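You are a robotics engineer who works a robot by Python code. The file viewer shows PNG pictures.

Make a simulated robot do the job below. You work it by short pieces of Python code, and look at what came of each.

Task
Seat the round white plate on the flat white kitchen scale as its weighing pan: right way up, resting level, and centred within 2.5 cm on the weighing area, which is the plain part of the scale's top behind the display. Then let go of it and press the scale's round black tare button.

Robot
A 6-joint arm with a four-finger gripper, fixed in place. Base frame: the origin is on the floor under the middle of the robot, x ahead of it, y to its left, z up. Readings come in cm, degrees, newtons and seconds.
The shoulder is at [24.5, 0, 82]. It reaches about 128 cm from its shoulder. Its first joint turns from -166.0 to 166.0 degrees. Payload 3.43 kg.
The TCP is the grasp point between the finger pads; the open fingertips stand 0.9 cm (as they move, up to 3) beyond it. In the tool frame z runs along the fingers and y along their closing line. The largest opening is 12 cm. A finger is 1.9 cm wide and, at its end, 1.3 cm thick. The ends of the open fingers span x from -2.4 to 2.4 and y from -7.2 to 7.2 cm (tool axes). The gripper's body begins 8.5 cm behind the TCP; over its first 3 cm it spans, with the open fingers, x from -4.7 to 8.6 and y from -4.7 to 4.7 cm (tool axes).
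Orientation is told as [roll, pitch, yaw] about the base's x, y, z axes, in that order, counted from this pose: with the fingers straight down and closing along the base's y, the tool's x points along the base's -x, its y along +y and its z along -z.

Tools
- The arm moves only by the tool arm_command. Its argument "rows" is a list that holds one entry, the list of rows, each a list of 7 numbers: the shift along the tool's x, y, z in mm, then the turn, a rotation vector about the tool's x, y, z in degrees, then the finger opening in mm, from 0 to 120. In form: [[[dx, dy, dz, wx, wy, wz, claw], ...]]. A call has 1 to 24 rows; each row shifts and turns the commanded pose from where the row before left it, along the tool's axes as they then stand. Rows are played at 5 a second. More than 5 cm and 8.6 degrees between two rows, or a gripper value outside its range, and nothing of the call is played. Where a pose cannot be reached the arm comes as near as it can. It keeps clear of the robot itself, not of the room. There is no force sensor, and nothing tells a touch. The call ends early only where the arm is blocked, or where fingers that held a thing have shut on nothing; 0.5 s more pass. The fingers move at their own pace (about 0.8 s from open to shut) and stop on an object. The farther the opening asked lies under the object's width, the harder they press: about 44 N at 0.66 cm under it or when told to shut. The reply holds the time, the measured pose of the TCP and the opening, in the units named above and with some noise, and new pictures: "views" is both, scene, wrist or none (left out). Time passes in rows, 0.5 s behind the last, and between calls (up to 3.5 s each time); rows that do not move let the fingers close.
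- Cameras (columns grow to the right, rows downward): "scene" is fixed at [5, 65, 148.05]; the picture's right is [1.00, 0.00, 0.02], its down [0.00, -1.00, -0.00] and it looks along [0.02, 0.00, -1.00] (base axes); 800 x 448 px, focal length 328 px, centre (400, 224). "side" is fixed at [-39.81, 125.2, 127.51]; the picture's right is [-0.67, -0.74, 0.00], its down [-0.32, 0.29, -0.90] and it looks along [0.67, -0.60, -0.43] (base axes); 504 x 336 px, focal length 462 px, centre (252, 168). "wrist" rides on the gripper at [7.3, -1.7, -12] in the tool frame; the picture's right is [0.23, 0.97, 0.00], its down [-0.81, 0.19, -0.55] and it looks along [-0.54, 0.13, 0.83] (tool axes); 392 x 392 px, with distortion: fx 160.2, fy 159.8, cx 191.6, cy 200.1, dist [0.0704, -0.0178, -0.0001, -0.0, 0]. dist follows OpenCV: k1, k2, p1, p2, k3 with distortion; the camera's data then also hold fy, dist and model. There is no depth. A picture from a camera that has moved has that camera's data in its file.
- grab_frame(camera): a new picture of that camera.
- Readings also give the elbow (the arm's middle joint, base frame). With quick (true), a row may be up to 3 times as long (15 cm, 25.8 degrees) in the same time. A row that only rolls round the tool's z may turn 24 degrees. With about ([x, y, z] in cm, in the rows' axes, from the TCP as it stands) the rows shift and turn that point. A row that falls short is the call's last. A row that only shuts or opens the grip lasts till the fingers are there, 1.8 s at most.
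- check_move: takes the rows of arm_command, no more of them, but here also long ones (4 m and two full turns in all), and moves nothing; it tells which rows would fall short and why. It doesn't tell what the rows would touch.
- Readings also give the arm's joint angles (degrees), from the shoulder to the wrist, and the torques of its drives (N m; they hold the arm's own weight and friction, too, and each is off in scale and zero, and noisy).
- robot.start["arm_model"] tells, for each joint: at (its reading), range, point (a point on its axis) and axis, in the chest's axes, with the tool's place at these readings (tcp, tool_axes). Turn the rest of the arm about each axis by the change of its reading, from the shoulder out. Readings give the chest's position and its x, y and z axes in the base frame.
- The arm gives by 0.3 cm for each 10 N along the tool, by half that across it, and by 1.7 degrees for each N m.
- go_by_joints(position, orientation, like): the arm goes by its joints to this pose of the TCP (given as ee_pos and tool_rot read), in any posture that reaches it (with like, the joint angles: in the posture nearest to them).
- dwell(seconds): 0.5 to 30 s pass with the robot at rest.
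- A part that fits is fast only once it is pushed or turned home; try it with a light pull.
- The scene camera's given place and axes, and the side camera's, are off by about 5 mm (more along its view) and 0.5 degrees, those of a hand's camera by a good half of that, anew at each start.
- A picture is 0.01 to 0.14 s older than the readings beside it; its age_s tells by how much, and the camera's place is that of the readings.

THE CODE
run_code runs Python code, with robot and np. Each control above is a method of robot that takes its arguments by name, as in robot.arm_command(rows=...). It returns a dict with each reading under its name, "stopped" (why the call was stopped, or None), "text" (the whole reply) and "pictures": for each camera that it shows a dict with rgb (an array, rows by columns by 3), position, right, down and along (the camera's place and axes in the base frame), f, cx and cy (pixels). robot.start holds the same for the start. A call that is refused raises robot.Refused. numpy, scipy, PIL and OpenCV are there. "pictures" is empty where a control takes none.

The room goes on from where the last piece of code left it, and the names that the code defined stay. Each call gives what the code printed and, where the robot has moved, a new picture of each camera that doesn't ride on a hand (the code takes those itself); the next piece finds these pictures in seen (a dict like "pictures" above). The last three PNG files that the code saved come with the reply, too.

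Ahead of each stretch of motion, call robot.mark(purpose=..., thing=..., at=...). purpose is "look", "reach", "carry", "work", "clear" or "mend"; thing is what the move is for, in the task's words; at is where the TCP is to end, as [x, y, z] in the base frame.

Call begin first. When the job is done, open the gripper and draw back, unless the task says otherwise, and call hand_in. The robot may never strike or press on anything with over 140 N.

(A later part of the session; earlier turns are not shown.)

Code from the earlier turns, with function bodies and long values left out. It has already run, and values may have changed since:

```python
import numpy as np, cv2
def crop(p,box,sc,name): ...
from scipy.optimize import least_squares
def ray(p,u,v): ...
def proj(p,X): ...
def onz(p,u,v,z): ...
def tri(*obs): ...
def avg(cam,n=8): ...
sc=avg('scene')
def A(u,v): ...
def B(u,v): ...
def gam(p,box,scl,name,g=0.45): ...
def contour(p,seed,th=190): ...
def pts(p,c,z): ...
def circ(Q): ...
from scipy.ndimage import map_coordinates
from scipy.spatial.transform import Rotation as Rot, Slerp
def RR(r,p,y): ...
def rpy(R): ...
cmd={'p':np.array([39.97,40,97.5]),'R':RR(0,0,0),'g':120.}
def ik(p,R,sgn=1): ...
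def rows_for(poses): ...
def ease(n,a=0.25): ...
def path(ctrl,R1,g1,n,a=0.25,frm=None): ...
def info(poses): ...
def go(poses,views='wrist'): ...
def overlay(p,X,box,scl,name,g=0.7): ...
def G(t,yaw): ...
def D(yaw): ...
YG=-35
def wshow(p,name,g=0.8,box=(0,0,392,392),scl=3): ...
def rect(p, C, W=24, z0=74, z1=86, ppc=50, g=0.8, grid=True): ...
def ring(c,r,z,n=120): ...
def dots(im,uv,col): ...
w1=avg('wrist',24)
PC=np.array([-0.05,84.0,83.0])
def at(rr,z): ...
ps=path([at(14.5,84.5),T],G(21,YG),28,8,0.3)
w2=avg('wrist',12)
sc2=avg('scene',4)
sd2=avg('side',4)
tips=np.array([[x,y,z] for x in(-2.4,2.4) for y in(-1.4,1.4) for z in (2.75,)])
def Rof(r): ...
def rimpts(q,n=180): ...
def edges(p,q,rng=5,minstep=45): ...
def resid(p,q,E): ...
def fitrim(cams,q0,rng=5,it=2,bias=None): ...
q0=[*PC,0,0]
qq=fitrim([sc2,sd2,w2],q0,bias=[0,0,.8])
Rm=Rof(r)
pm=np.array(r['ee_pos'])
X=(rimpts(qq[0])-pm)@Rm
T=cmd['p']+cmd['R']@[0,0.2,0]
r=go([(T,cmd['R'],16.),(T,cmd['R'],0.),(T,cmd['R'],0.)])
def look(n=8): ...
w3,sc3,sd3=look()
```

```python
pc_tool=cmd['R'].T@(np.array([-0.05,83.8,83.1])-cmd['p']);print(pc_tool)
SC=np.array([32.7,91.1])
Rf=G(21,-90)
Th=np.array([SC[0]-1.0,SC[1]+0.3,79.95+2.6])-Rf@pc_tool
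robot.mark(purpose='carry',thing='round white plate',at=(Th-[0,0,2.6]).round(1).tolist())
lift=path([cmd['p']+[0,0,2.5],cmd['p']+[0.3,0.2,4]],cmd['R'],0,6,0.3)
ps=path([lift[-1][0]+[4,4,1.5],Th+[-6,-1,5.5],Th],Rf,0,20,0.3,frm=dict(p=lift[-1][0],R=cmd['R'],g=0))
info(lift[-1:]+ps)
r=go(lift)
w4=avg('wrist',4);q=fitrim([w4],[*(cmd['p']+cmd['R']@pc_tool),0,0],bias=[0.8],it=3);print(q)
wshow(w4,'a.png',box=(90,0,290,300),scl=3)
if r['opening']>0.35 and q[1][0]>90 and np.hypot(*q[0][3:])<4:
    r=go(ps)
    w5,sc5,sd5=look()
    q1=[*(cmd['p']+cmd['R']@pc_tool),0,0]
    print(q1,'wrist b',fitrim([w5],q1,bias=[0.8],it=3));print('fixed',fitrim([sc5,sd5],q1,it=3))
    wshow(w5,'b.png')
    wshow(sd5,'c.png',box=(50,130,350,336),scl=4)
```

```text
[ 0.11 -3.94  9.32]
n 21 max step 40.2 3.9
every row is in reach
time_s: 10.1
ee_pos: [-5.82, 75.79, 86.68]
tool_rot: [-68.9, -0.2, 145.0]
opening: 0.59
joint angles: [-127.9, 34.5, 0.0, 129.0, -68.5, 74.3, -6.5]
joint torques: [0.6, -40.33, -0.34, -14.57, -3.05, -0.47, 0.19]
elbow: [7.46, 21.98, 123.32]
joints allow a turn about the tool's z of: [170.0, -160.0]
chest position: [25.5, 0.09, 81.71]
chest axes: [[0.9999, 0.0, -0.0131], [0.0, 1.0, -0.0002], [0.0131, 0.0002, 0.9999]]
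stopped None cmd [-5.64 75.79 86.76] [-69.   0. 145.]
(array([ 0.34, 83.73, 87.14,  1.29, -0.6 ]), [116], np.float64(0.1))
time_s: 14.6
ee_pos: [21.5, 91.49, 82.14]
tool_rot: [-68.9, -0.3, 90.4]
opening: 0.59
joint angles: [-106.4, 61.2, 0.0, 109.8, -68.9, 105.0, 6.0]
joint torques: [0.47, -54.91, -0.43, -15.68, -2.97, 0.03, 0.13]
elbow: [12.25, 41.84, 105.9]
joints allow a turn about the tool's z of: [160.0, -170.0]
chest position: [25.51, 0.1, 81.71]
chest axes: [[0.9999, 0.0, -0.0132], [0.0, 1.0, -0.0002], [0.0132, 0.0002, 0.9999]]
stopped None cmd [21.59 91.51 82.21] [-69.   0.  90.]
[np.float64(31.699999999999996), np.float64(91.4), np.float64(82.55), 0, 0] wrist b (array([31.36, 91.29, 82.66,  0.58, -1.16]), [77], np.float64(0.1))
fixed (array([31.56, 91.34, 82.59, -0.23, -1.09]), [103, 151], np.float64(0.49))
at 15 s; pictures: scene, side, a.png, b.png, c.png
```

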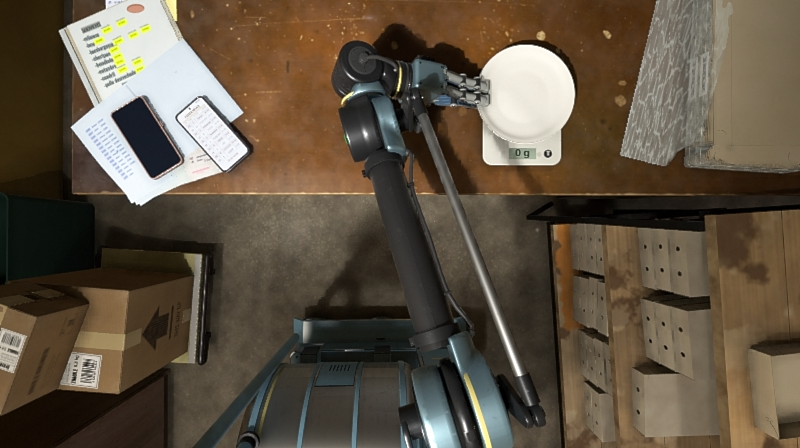

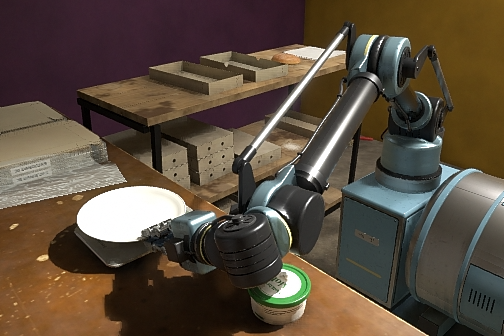

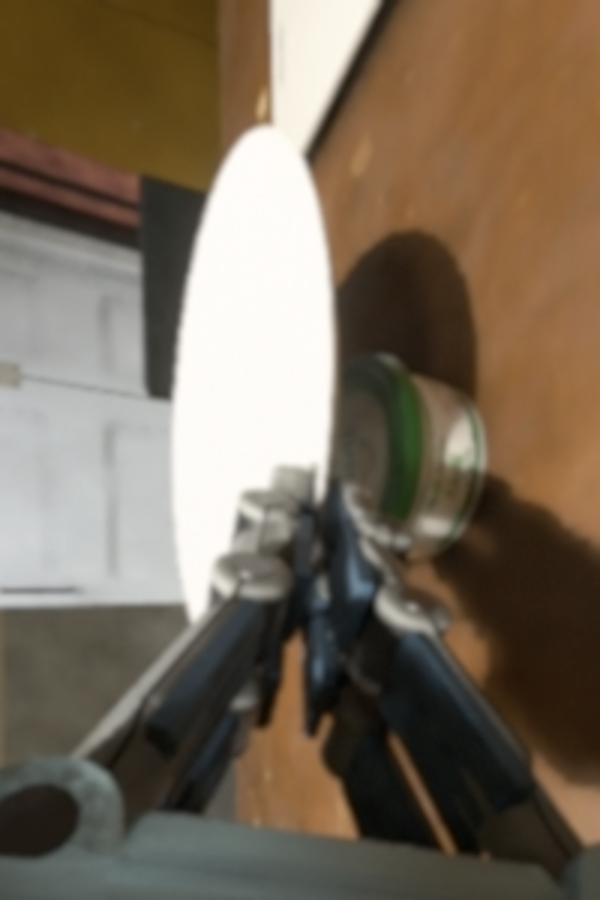

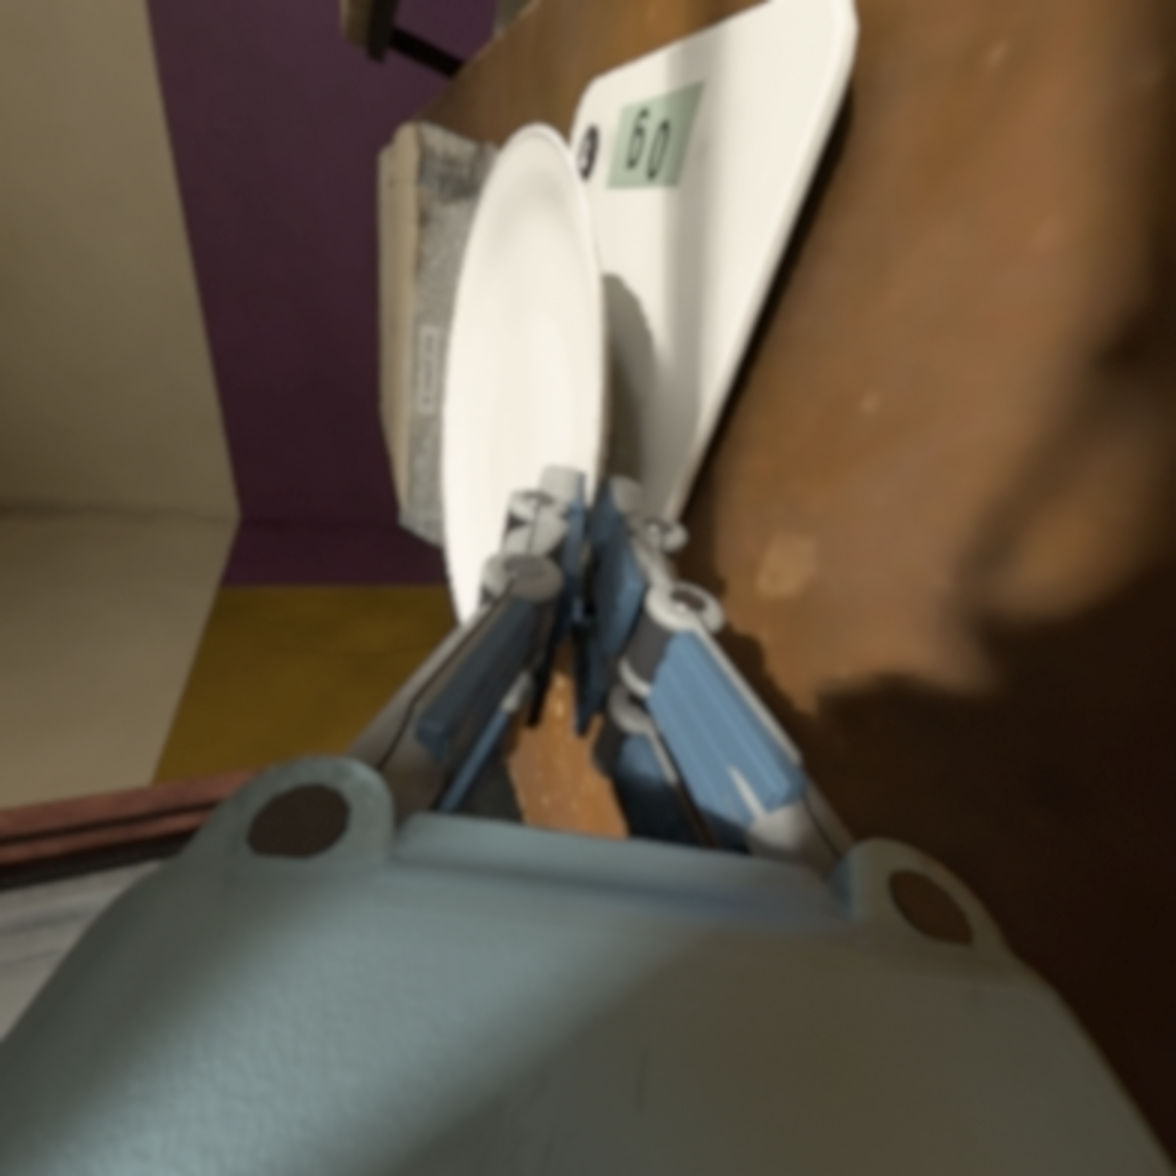

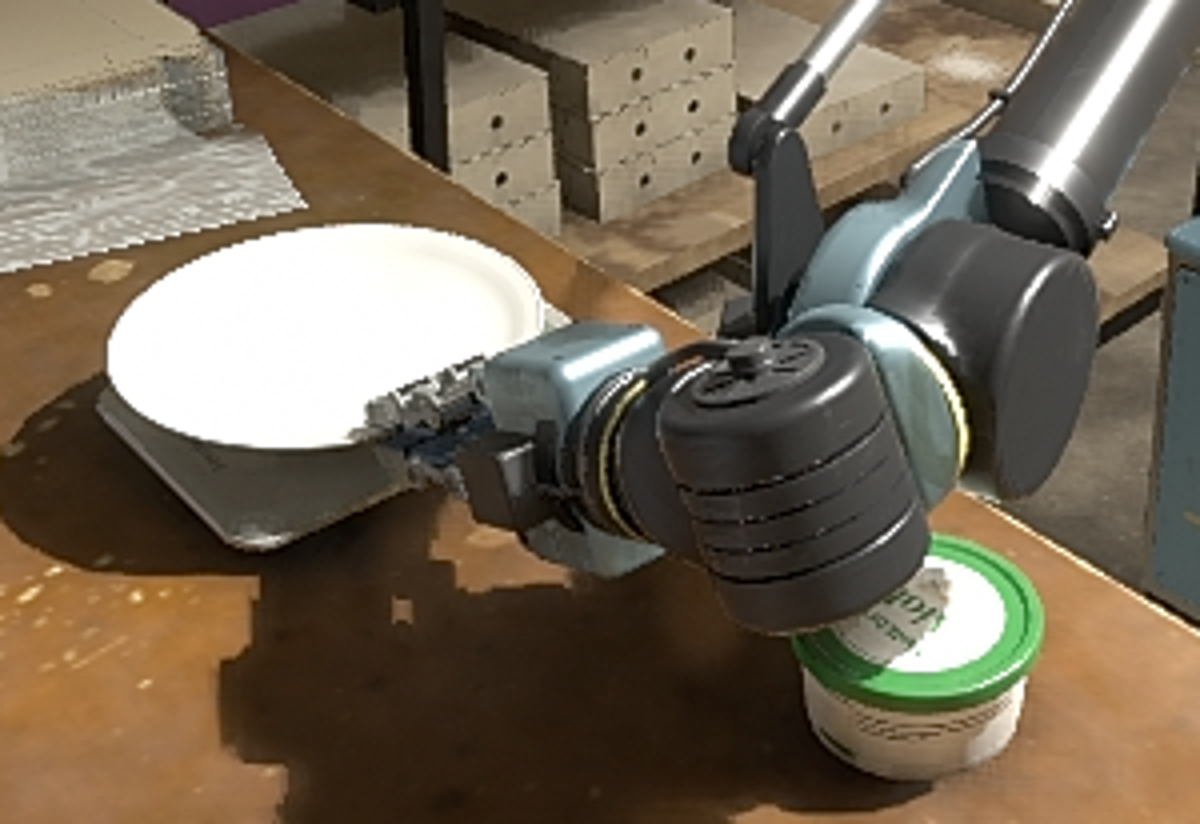

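```python
def C_(u,v):return (sd5,50+u/4-.5,130+v/4-.5)
print('knob',tri((sc5,363,57),C_(750,352)))
print('disk',tri((sc5,347,135),C_(1047,375)))
lid=[(1043,612),(1020,565),(970,540),(935,535),(1025,660),(980,688),(920,697),(860,688),(810,663),(793,635)]
for z in(80.6,81,81.4): print(z,circ(np.array([onz(*C_(u,v),z) for u,v in lid])))
# scale features in the hand camera
def Wp(u,v): return (w5,u/3-.5,v/3-.5)
for nm,uv in dict(button=(588,152),d_backleft=(678,186),d_frontleft=(705,82),d_backright=(606,188),d_frontright=(622,107),e1=(850,70),e2=(780,250),e3=(720,410),e4=(685,505)).items():
    print(nm,onz(*Wp(*uv),78.0),onz(*Wp(*uv),77.7))
def S8(u,v): return (sc,470+u/8-.5,55+v/8-.5)
print(tri(Wp(588,152),S8(623,790)),tri(Wp(678,186),S8(312,745)),tri(Wp(705,82),S8(312,832)),tri(Wp(606,188),S8(528,745)),tri(Wp(787,565),A(651,284)),sep='\n')
tips=np.array([[x,y,z] for x in(2.4,) for y in(-1.6,-.3,.3,1.6) for z in (2.5,)])
overlay(w5,np.array(r['ee_pos'])+tips@Rof(r).T,(150,130,260,230),9,'a.png')
wshow(sc5,'b.png',box=(320,25,590,185),scl=5)
wshow(w5,'c.png',box=(170,10,260,90),scl=10,g=1.3)
```

```text
knob (array([ 0.17, 91.76, 95.56]), [np.float64(0.08020105249269183), np.float64(0.08020105249269603)])
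disk (array([-3.  , 80.38, 91.38]), [np.float64(0.03979146916793434), np.float64(0.03979146916792961)])
80.6 (array([ 0.16, 83.72,  5.  ]), np.float64(0.093))
81 (array([-0.18, 84.07,  4.95]), np.float64(0.092))
81.4 (array([-0.52, 84.43,  4.91]), np.float64(0.091))
button [38.55 80.18 78.  ] [39.37 80.06 77.7 ]
d_backleft [29.68 81.44 78.  ] [30.24 81.36 77.7 ]
d_frontleft [29.73 79.12 78.  ] [30.29 78.97 77.7 ]
d_backright [35.7 81.4 78. ] [36.43 81.32 77.7 ]
d_frontright [35.71 79.07 78.  ] [36.45 78.91 77.7 ]
e1 [23.56 79.7  78.  ] [23.94 79.56 77.7 ]
e2 [23.57 82.78 78.  ] [23.95 82.74 77.7 ]
e3 [23.48 86.61 78.  ] [23.85 86.67 77.7 ]
e4 [23.39 89.64 78.  ] [23.76 89.8  77.7 ]
(array([38.06, 80.24, 78.17]), [np.float64(0.007900741296866711), np.float64(0.007900741296849433)])
(array([29.71, 81.44, 77.99]), [np.float64(0.005871416321234207), np.float64(0.00587141632122548)])
(array([29.71, 79.12, 78.01]), [np.float64(0.010421740287480096), np.float64(0.0104217402874722)])
(array([35.52, 81.44, 78.08]), [np.float64(0.016601759992629486), np.float64(0.016601759992597782)])
(array([20.11, 89.97, 76.18]), [np.float64(0.028858251827691497), np.float64(0.02885825182765702)])
at 15 s; pictures: a.png, b.png, c.png
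```

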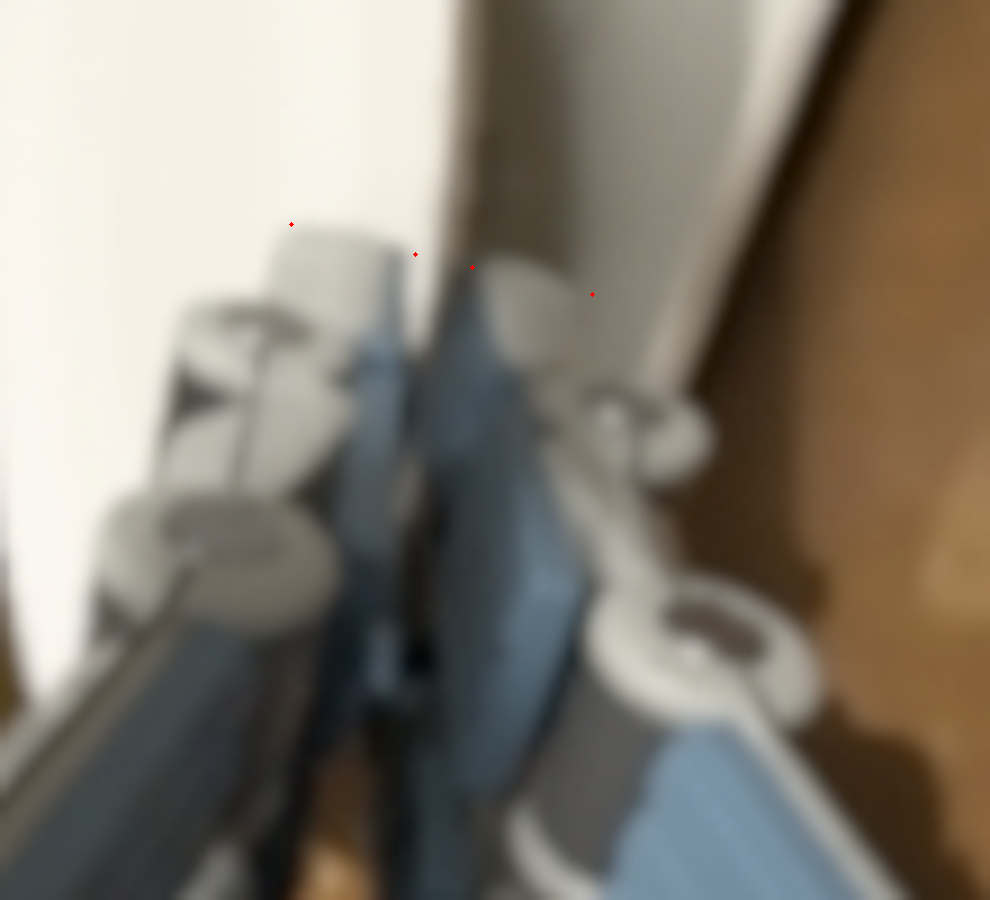

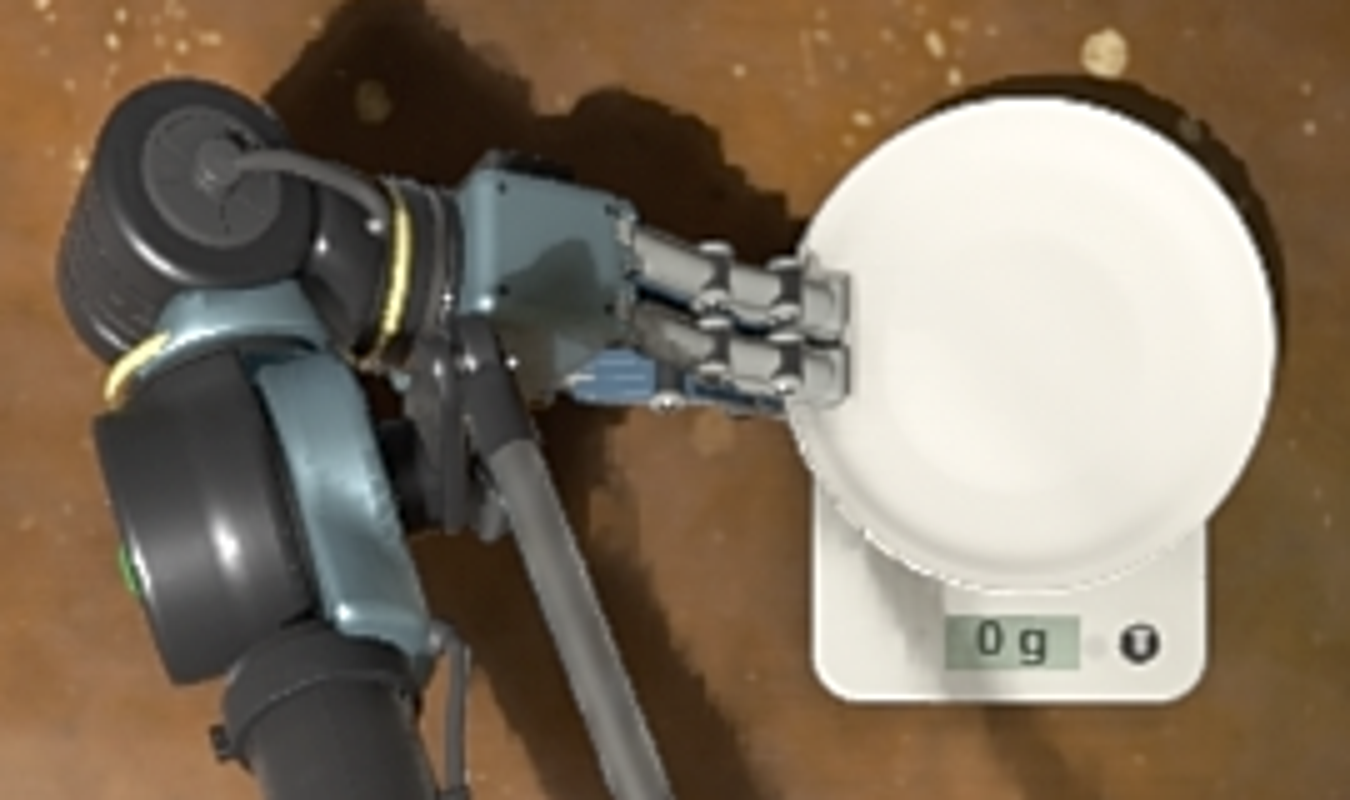

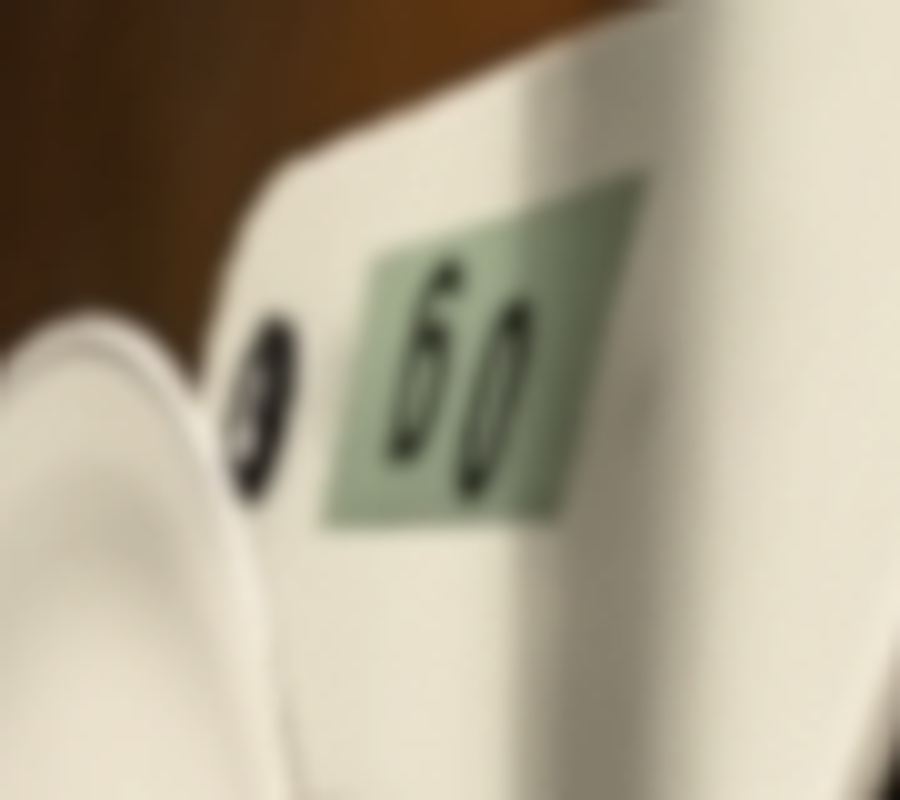

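```python
T=np.array([21.6,91.45,79.75])
robot.mark(purpose='carry',thing='round white plate',at=T.tolist())
ps=path([T+[0,0,0.5],T],G(22,-90),0,7,0.3)
r=go(ps)
w6,sc6,sd6=look()
q1=[31.5,91.3,80,0,0]
print('wrist b',fitrim([w6],q1,bias=[0.8],it=3));print('fixed',fitrim([sc6,sd6],q1,it=3,rng=3))
wshow(w6,'a.png',box=(120,0,320,260),scl=5)
wshow(sc6,'b.png',box=(420,25,590,185),scl=5)
```

```text
time_s: 16.1
ee_pos: [21.58, 91.46, 79.88]
tool_rot: [-68.2, -0.2, 89.7]
opening: 0.59
joint angles: [-106.3, 62.5, 0.0, 111.4, -68.1, 105.2, 6.3]
joint torques: [0.08, -55.0, -0.49, -15.68, -2.91, 0.23, 0.13]
elbow: [12.13, 42.26, 105.01]
joints allow a turn about the tool's z of: [160.0, -170.0]
chest position: [25.51, 0.1, 81.71]
chest axes: [[0.9999, 0.0, -0.0132], [0.0, 1.0, -0.0002], [0.0132, 0.0002, 0.9999]]
stopped None cmd [21.6  91.45 79.75] [-68.   0.  90.]
wrist b (array([31.39, 91.2 , 79.98,  0.2 , -0.33]), [74], np.float64(0.1))
fixed (array([31.59, 91.28, 80.13, -1.34,  0.26]), [97, 121], np.float64(0.41))
at 16 s; pictures: scene, side, a.png, b.png
```

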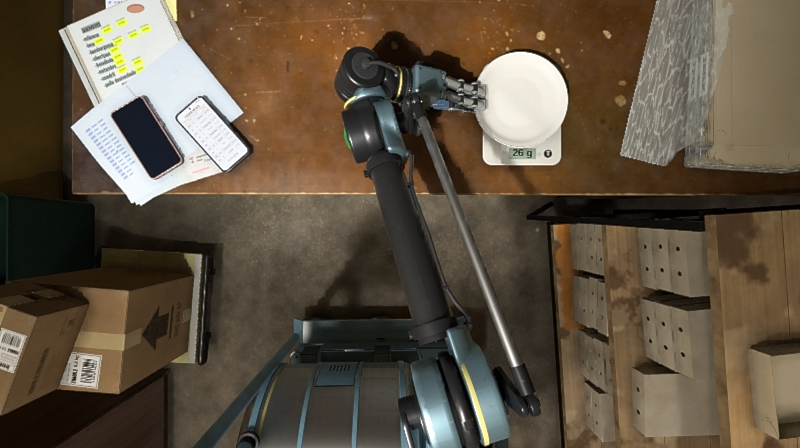

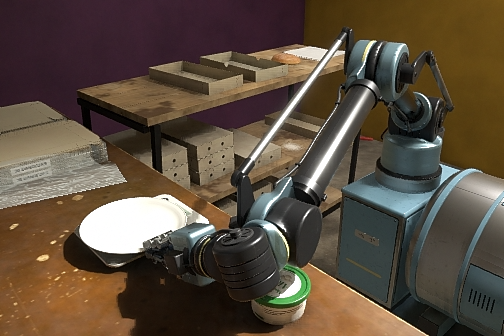

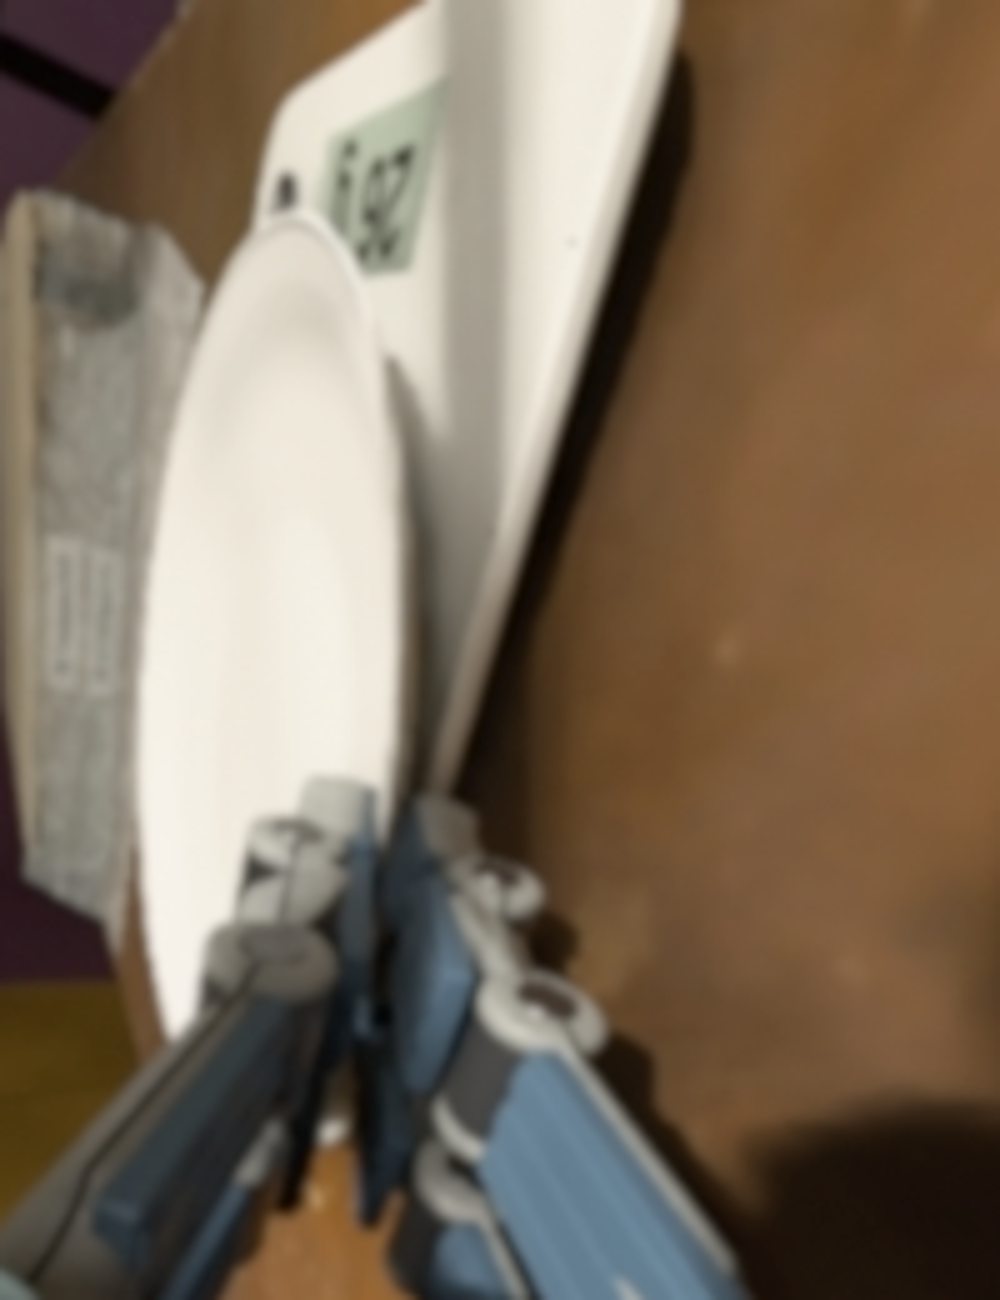

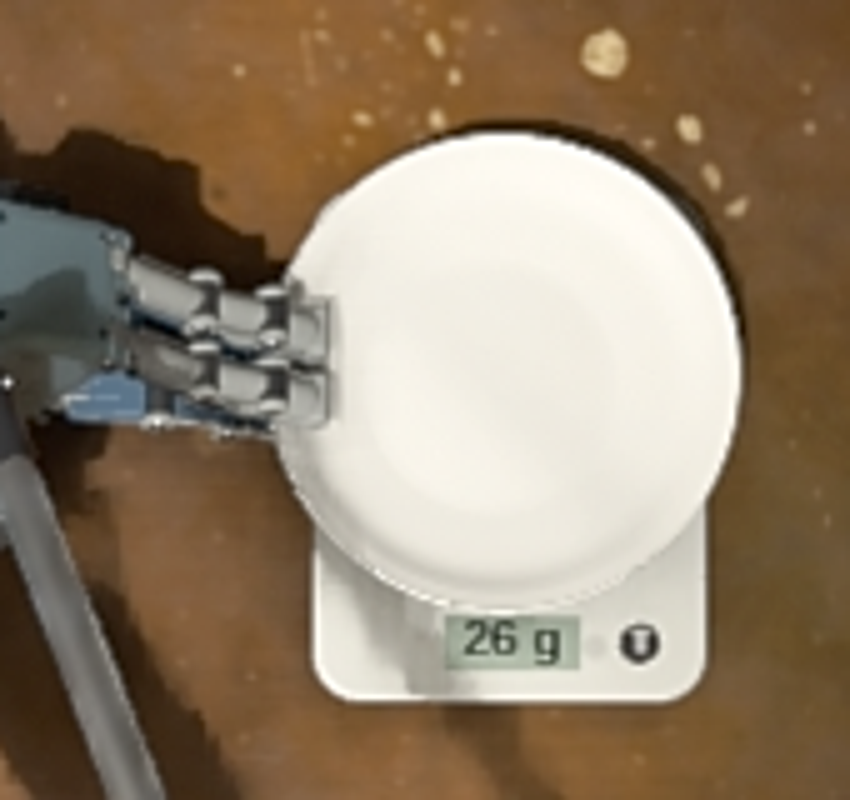

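```python
P0=cmd['p']+[0,0,-0.05];Rc=cmd['R']
T=P0-4.6*Rc[:,2]
robot.mark(purpose='clear',thing='round white plate',at=T.round(1).tolist())
ps=[(P0,Rc,12.),(P0,Rc,19.),(P0,Rc,19.)]+path([T],Rc,19,6,0.35,frm=dict(p=P0,R=Rc,g=19))
r=go(ps)
w7,sc7,sd7=look()
print('wrist b',fitrim([w7],q1,bias=[0.8],it=3));print('fixed',fitrim([sc7,sd7],q1,it=3,rng=3))
wshow(w7,'a.png',box=(120,0,320,260),scl=4)
wshow(sc7,'b.png',box=(420,25,590,185),scl=5)
# plan the press
BT=np.array([38.2,80.35,78.15])
Rp=Rot.from_rotvec(np.radians(-12)*D(-59)).as_matrix()@G(72,-59)
ct=np.array([-2.1,1.0,2.5])
print(Rp,rpy(Rp))
Tp=BT-Rp@ct;print('press tcp',Tp)
def fpts(g):
    h=g/20
    return np.array([[x,sg*y,z] for x in np.linspace(-2.55,2.55,7) for sg in(-1,1) for y,z in[(h,2.6),(h+1.3,2.6),(h+1.3,1.5),(h+2.2,0.3),(h+2.2,-0.3),(h+2.3,-3.3)]])
def clear(q,Q,g):
    X=q+fpts(g)@Q.T;rr=np.hypot(X[:,0]-31.5,X[:,1]-91.3)
    return np.hypot(np.maximum(rr-10,0),np.maximum(X[:,2]-80.05,0)).min().round(1)
H=Tp+[0,0,1.5]
ps=path([cmd['p']+[-2,-1,6.5],H+[-3,0,8],H],Rp,0,15,0.3)
for q,Q,g in ps: print(q,clear(q,Q,g))
print(clear(Tp-[0,0,.3],Rp,0));info(ps+[(Tp,Rp,0)])
```

```text
time_s: 18.7
ee_pos: [17.21, 91.41, 81.39]
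tool_rot: [-67.9, -0.3, 89.9]
opening: 1.89
joint angles: [-108.7, 63.5, 0.0, 108.1, -67.5, 107.4, 7.3]
joint torques: [0.42, -54.4, -0.47, -15.16, -1.96, 0.17, 0.17]
elbow: [10.38, 41.98, 104.15]
joints allow a turn about the tool's z of: [160.0, -180.0]
chest position: [25.51, 0.09, 81.71]
chest axes: [[0.9999, 0.0, -0.0131], [0.0, 1.0, -0.0001], [0.0131, 0.0001, 0.9999]]
stopped None cmd [17.33 91.45 81.42] [-68.   0.  90.]
wrist b (array([31.8 , 91.23, 79.96,  0.24,  0.08]), [67], np.float64(0.1))
fixed (array([31.5 , 91.26, 80.07, -1.19,  0.2 ]), [114, 115], np.float64(0.31))
[[ 0.5  -0.78  0.37]
 [-0.84 -0.54 -0.01]
 [ 0.21 -0.3  -0.93]] [-18.  12. 121.]
press tcp [39.12 79.16 81.21]
[17.28 91.42 81.63] 2.1
[17.2  91.27 82.22] 2.3
[17.35 90.91 83.16] 2.5
[18.07 90.17 84.36] 2.5
[19.75 88.92 85.66] 2.5
[22.08 87.41 86.65] 3.2
[24.86 85.77 87.31] 3.8
[27.88 84.1  87.6 ] 4.1
[30.93 82.51 87.48] 3.9
[33.8  81.11 86.92] 3.4
[36.29 80.02 85.87] 2.4
[37.83 79.45 84.7 ] 2.0
[38.65 79.22 83.67] 2.2
[39.02 79.16 82.96] 2.3
[39.12 79.16 82.71] 2.3
2.1
n 16 max step 34.6 5.4
every row is in reach
at 19 s; pictures: scene, side, a.png, b.png
```

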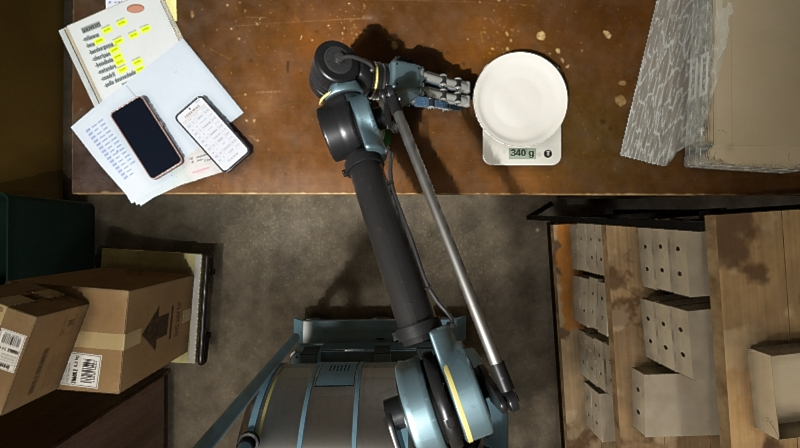

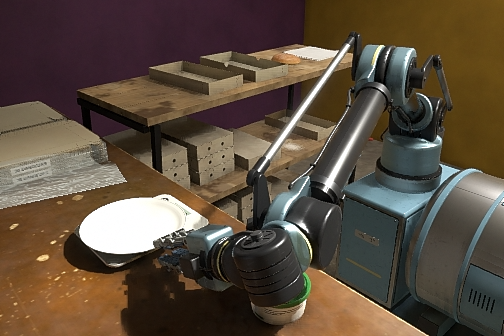

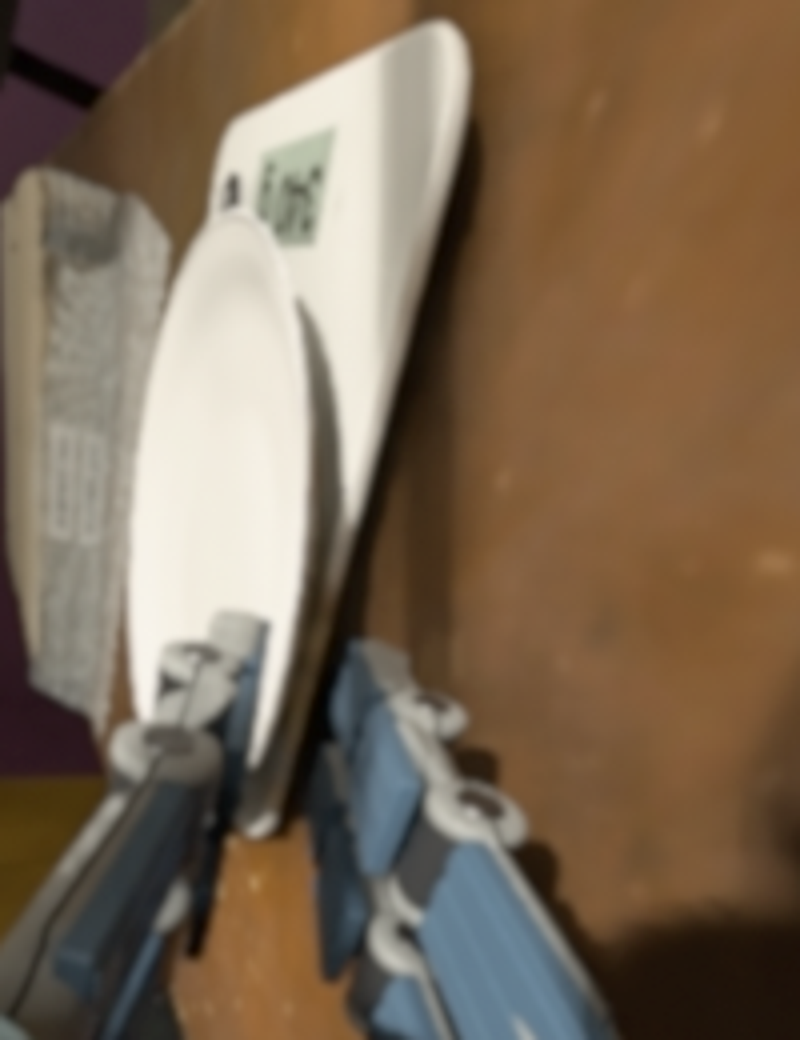

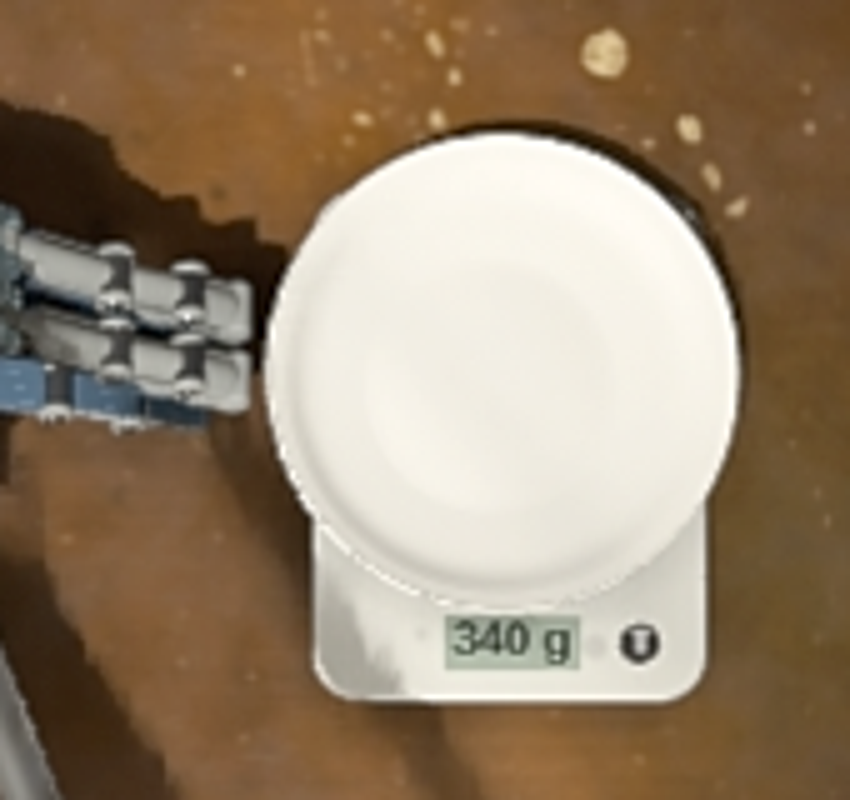

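```python
robot.mark(purpose='reach',thing='tare button',at=Tp.round(1).tolist())
ps=[(q,Q,0.) for q,Q,g in ps]
r=go(ps)
w8,sc8,sd8=look()
pm=np.array(r['ee_pos']);Rm=Rof(r);print('contact pt',pm+Rm@ct)
X=np.vstack([pm+np.array([ct,[2.1,1,2.5],[2.1,-1,2.5],[-2.1,-1,2.5]])@Rm.T,BT])
overlay(w8,X,(130,130,270,260),8,'a.png')
overlay(sd8,X,(125,150,215,230),12,'b.png',1)
overlay(sc8,X,(490,100,610,200),9,'c.png',1)
```

```text
time_s: 22.2
ee_pos: [39.01, 79.21, 82.73]
tool_rot: [-17.9, 11.8, 121.0]
opening: 0.01
joint angles: [-86.9, 35.2, 0.0, 112.6, -22.1, 89.3, -35.9]
joint torques: [0.39, -42.62, -0.63, -15.02, -0.84, -0.19, 0.24]
elbow: [26.19, 28.52, 122.5]
joints allow a turn about the tool's z of: [200.0, -130.0]
chest position: [25.52, 0.09, 81.71]
chest axes: [[0.9999, 0.0, -0.0132], [0.0, 1.0, -0.0001], [0.0132, 0.0001, 0.9999]]
stopped None cmd [39.12 79.16 82.71] [-18.  12. 121.]
contact pt [38.08 80.41 79.67]
at 22 s; pictures: scene, side, a.png, b.png, c.png
```

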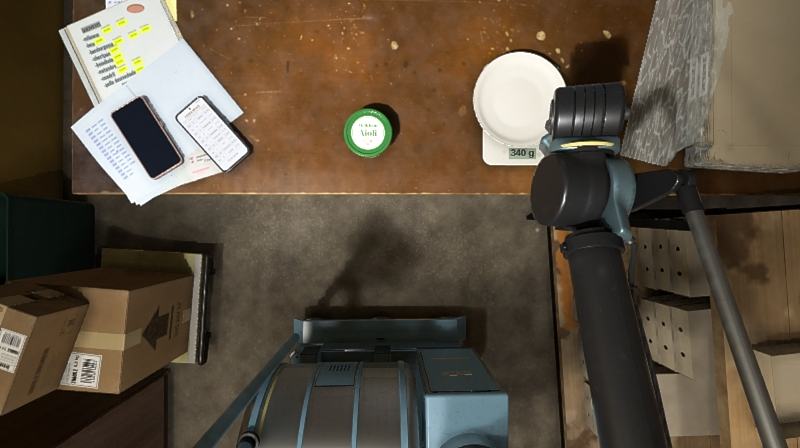

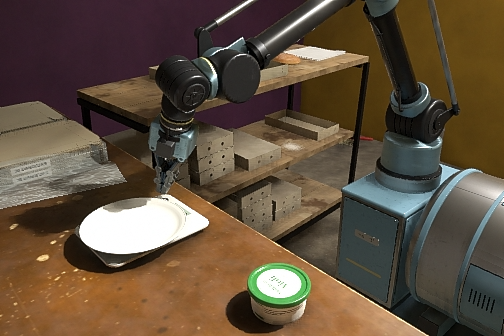

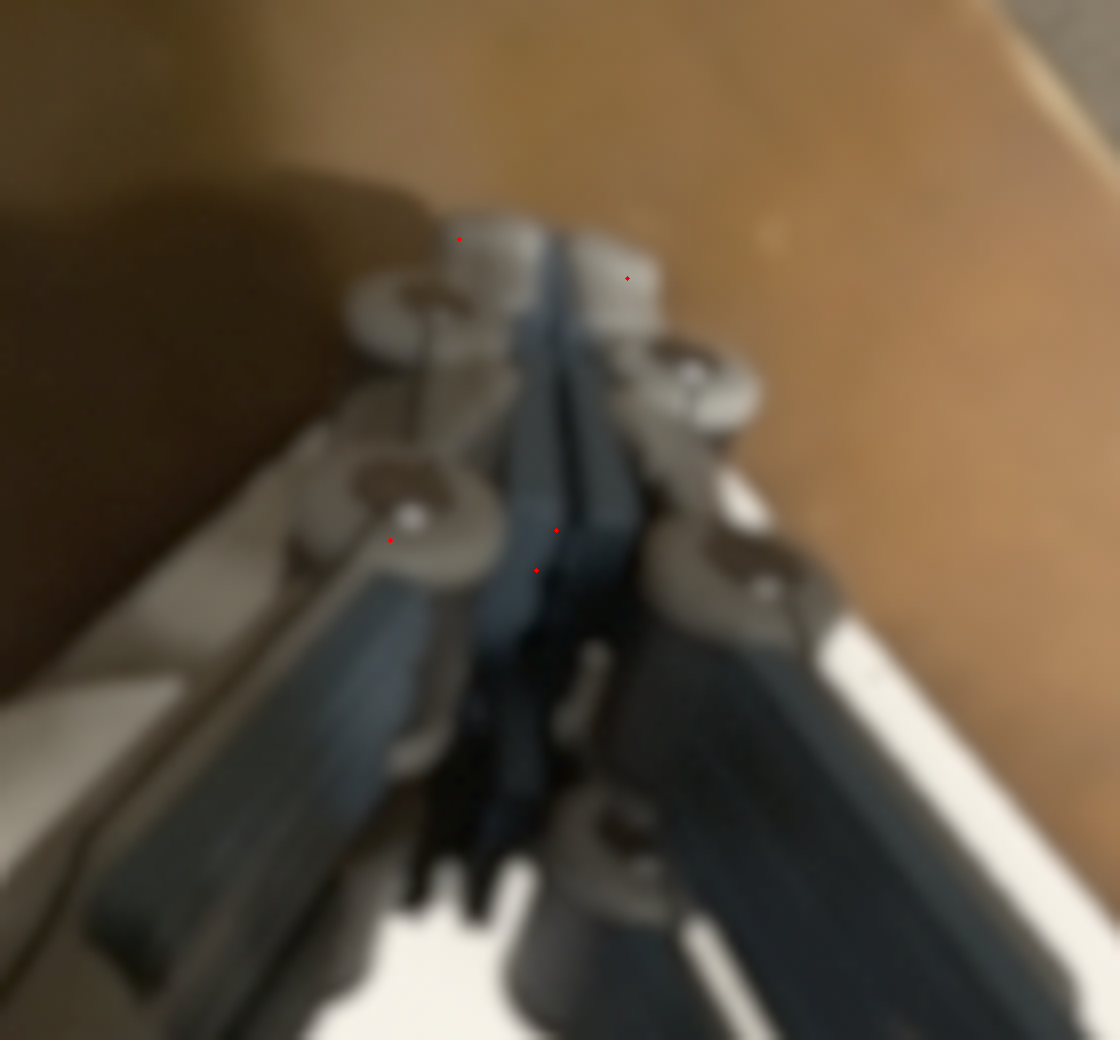

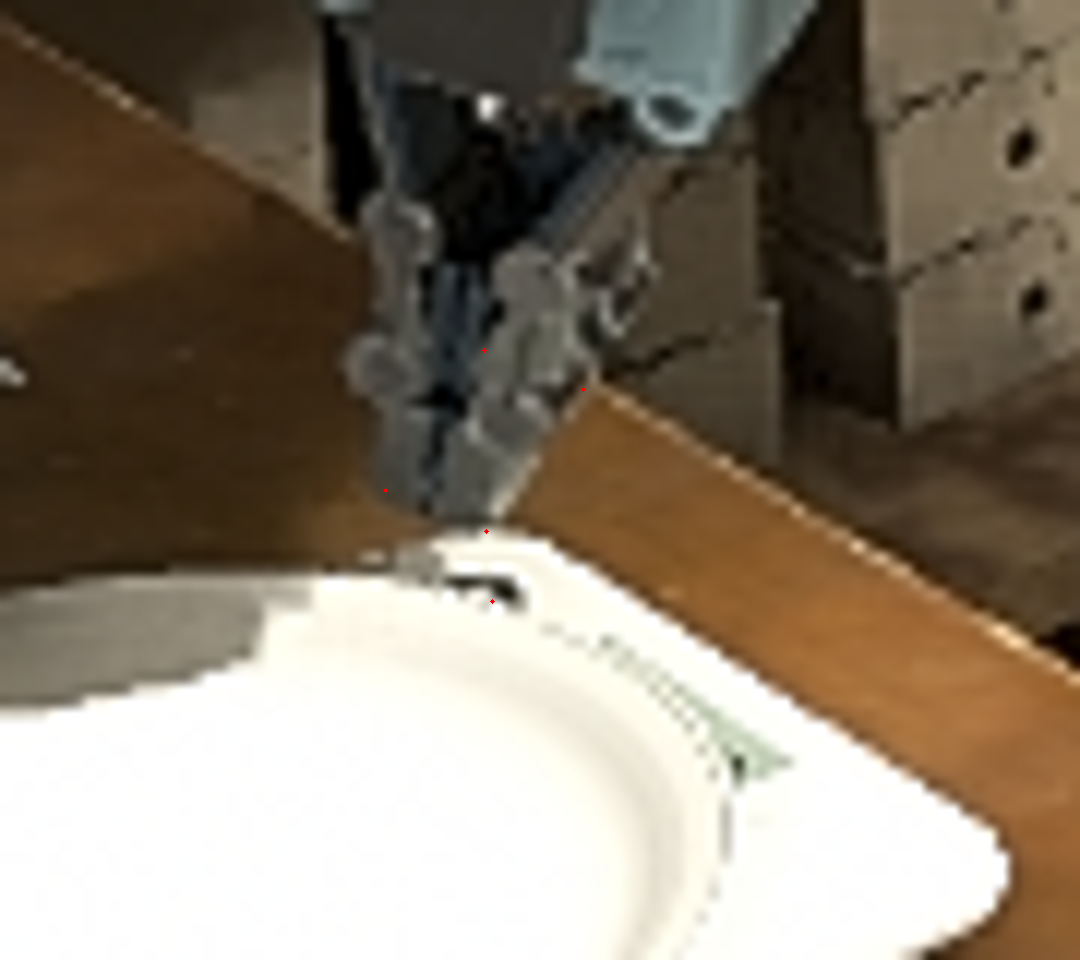

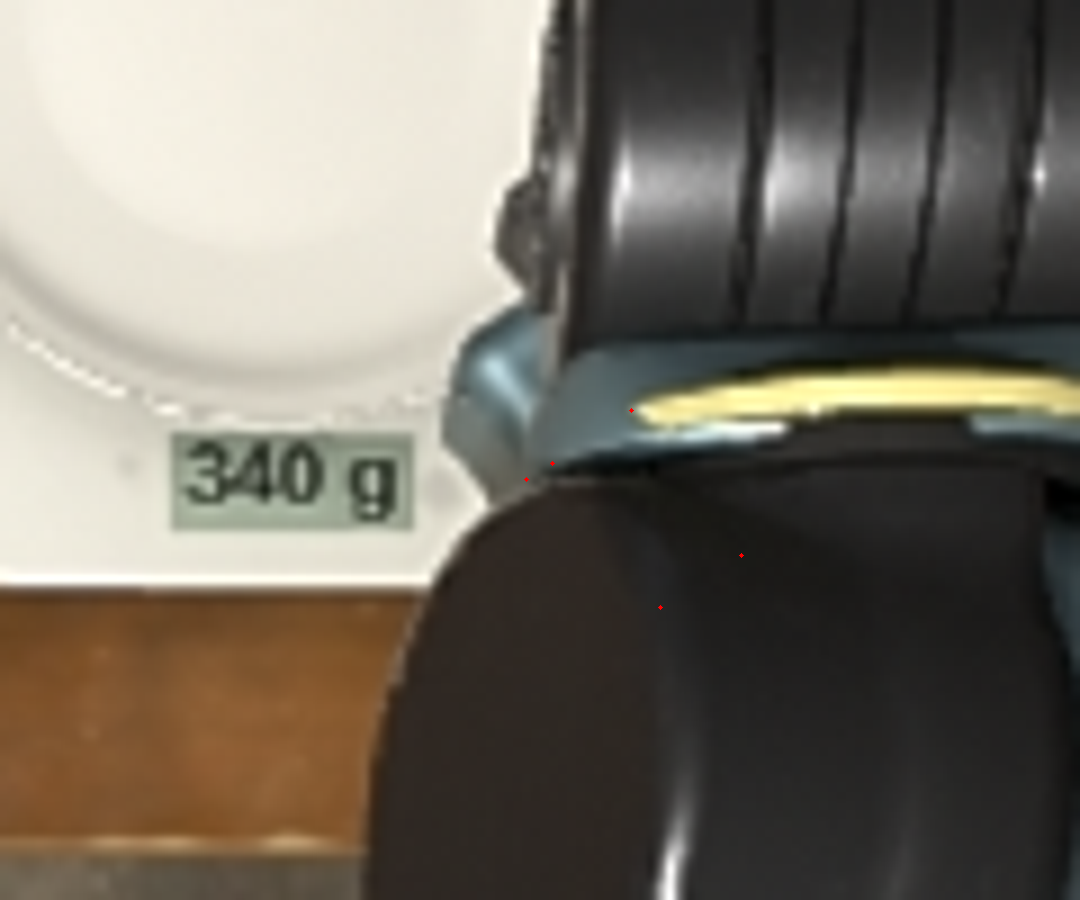

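```python
for u,v in[(850,618),(1120,915),(320,432),(20,700)]: print(onz(w8,130+u/8-.5,130+v/8-.5,77.7))
T=Tp+[0.03,0,-0.3]
robot.mark(purpose='work',thing='tare button',at=T.round(1).tolist())
r=go(path([T+[0,0,0.5],T],Rp,0,6,0.25))
w9,sc9,sd9=look(4)
pm=np.array(r['ee_pos']);Rm=Rof(r);print('contact pt',pm+Rm@ct)
wshow(sd9,'b.png',box=(125,150,215,230),scl=10,g=1)
wshow(sc9,'c.png',box=(470,100,590,200),scl=6,g=1)
```

```text
[34.56 77.98 77.7 ]
[28.79 77.75 77.7 ]
[41.58 82.4  77.7 ]
[41.63 90.02 77.7 ]
time_s: 23.4
ee_pos: [39.08, 79.27, 80.96]
tool_rot: [-18.0, 11.8, 121.0]
opening: 0.01
joint angles: [-86.9, 36.0, 0.0, 114.4, -22.1, 89.2, -35.9]
joint torques: [-0.87, -42.51, -0.3, -14.36, -0.22, -0.19, 0.16]
elbow: [26.18, 29.33, 122.02]
joints allow a turn about the tool's z of: [200.0, -130.0]
chest position: [25.51, 0.09, 81.71]
chest axes: [[0.9999, 0.0, -0.0132], [0.0, 1.0, 0.0], [0.0132, 0.0, 0.9999]]
stopped None cmd [39.15 79.16 80.91] [-18.  12. 121.]
contact pt [38.15 80.47 77.9 ]
at 23 s; pictures: scene, side, b.png, c.png
```

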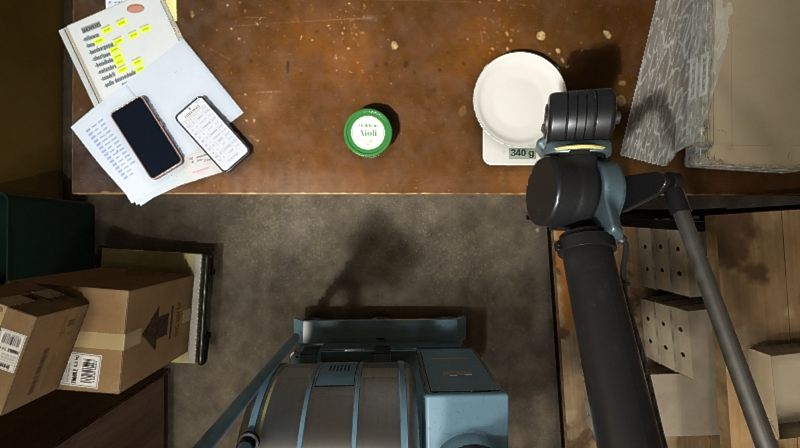

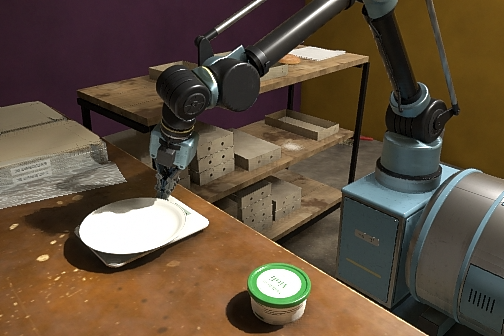

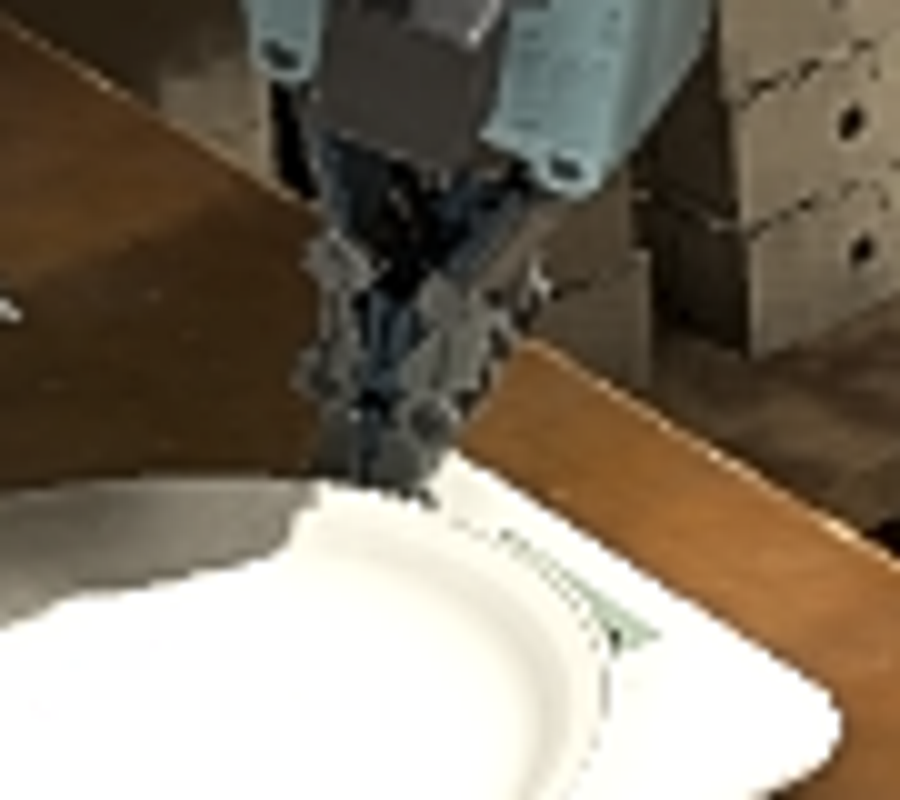

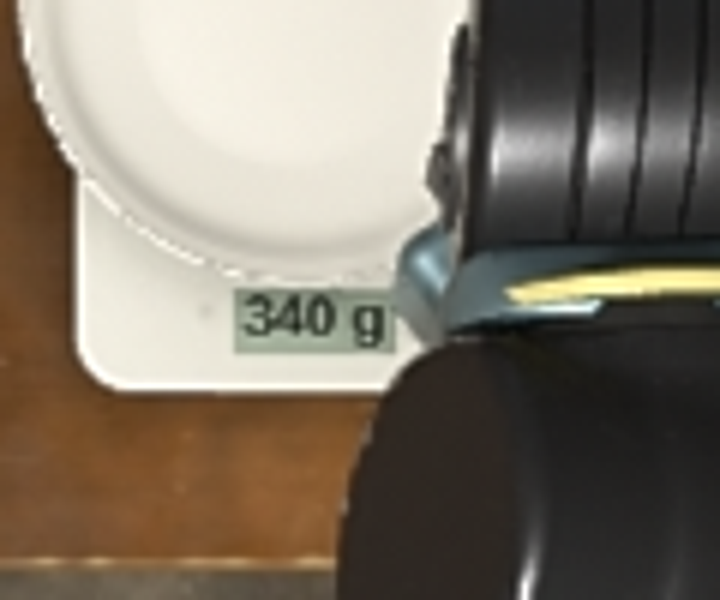

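```python
T=cmd['p']+[0,0,-0.25]
robot.mark(purpose='work',thing='tare button',at=T.round(1).tolist())
r=go(path([T],Rp,0,2,0))
w9,sc9,sd9=look(4)
pm=np.array(r['ee_pos']);Rm=Rof(r);print('contact pt',pm+Rm@ct)
wshow(sd9,'b.png',box=(125,150,215,230),scl=10,g=1)
wshow(sc9,'c.png',box=(470,100,590,200),scl=6,g=1)
```

```text
time_s: 24.1
ee_pos: [39.07, 79.25, 80.92]
tool_rot: [-18.1, 11.6, 121.0]
opening: 0.01
joint angles: [-86.9, 36.0, 0.0, 114.5, -22.1, 89.1, -35.8]
joint torques: [-0.89, -39.06, -0.44, -9.72, 0.87, 0.05, 0.19]
elbow: [26.18, 29.33, 122.02]
joints allow a turn about the tool's z of: [200.0, -130.0]
chest position: [25.5, 0.07, 81.71]
chest axes: [[0.9999, 0.0, -0.0131], [0.0, 1.0, 0.0002], [0.0131, -0.0002, 0.9999]]
stopped None cmd [39.15 79.16 80.66] [-18.  12. 121.]
contact pt [38.14 80.46 77.87]
at 24 s; pictures: scene, side, b.png, c.png
```

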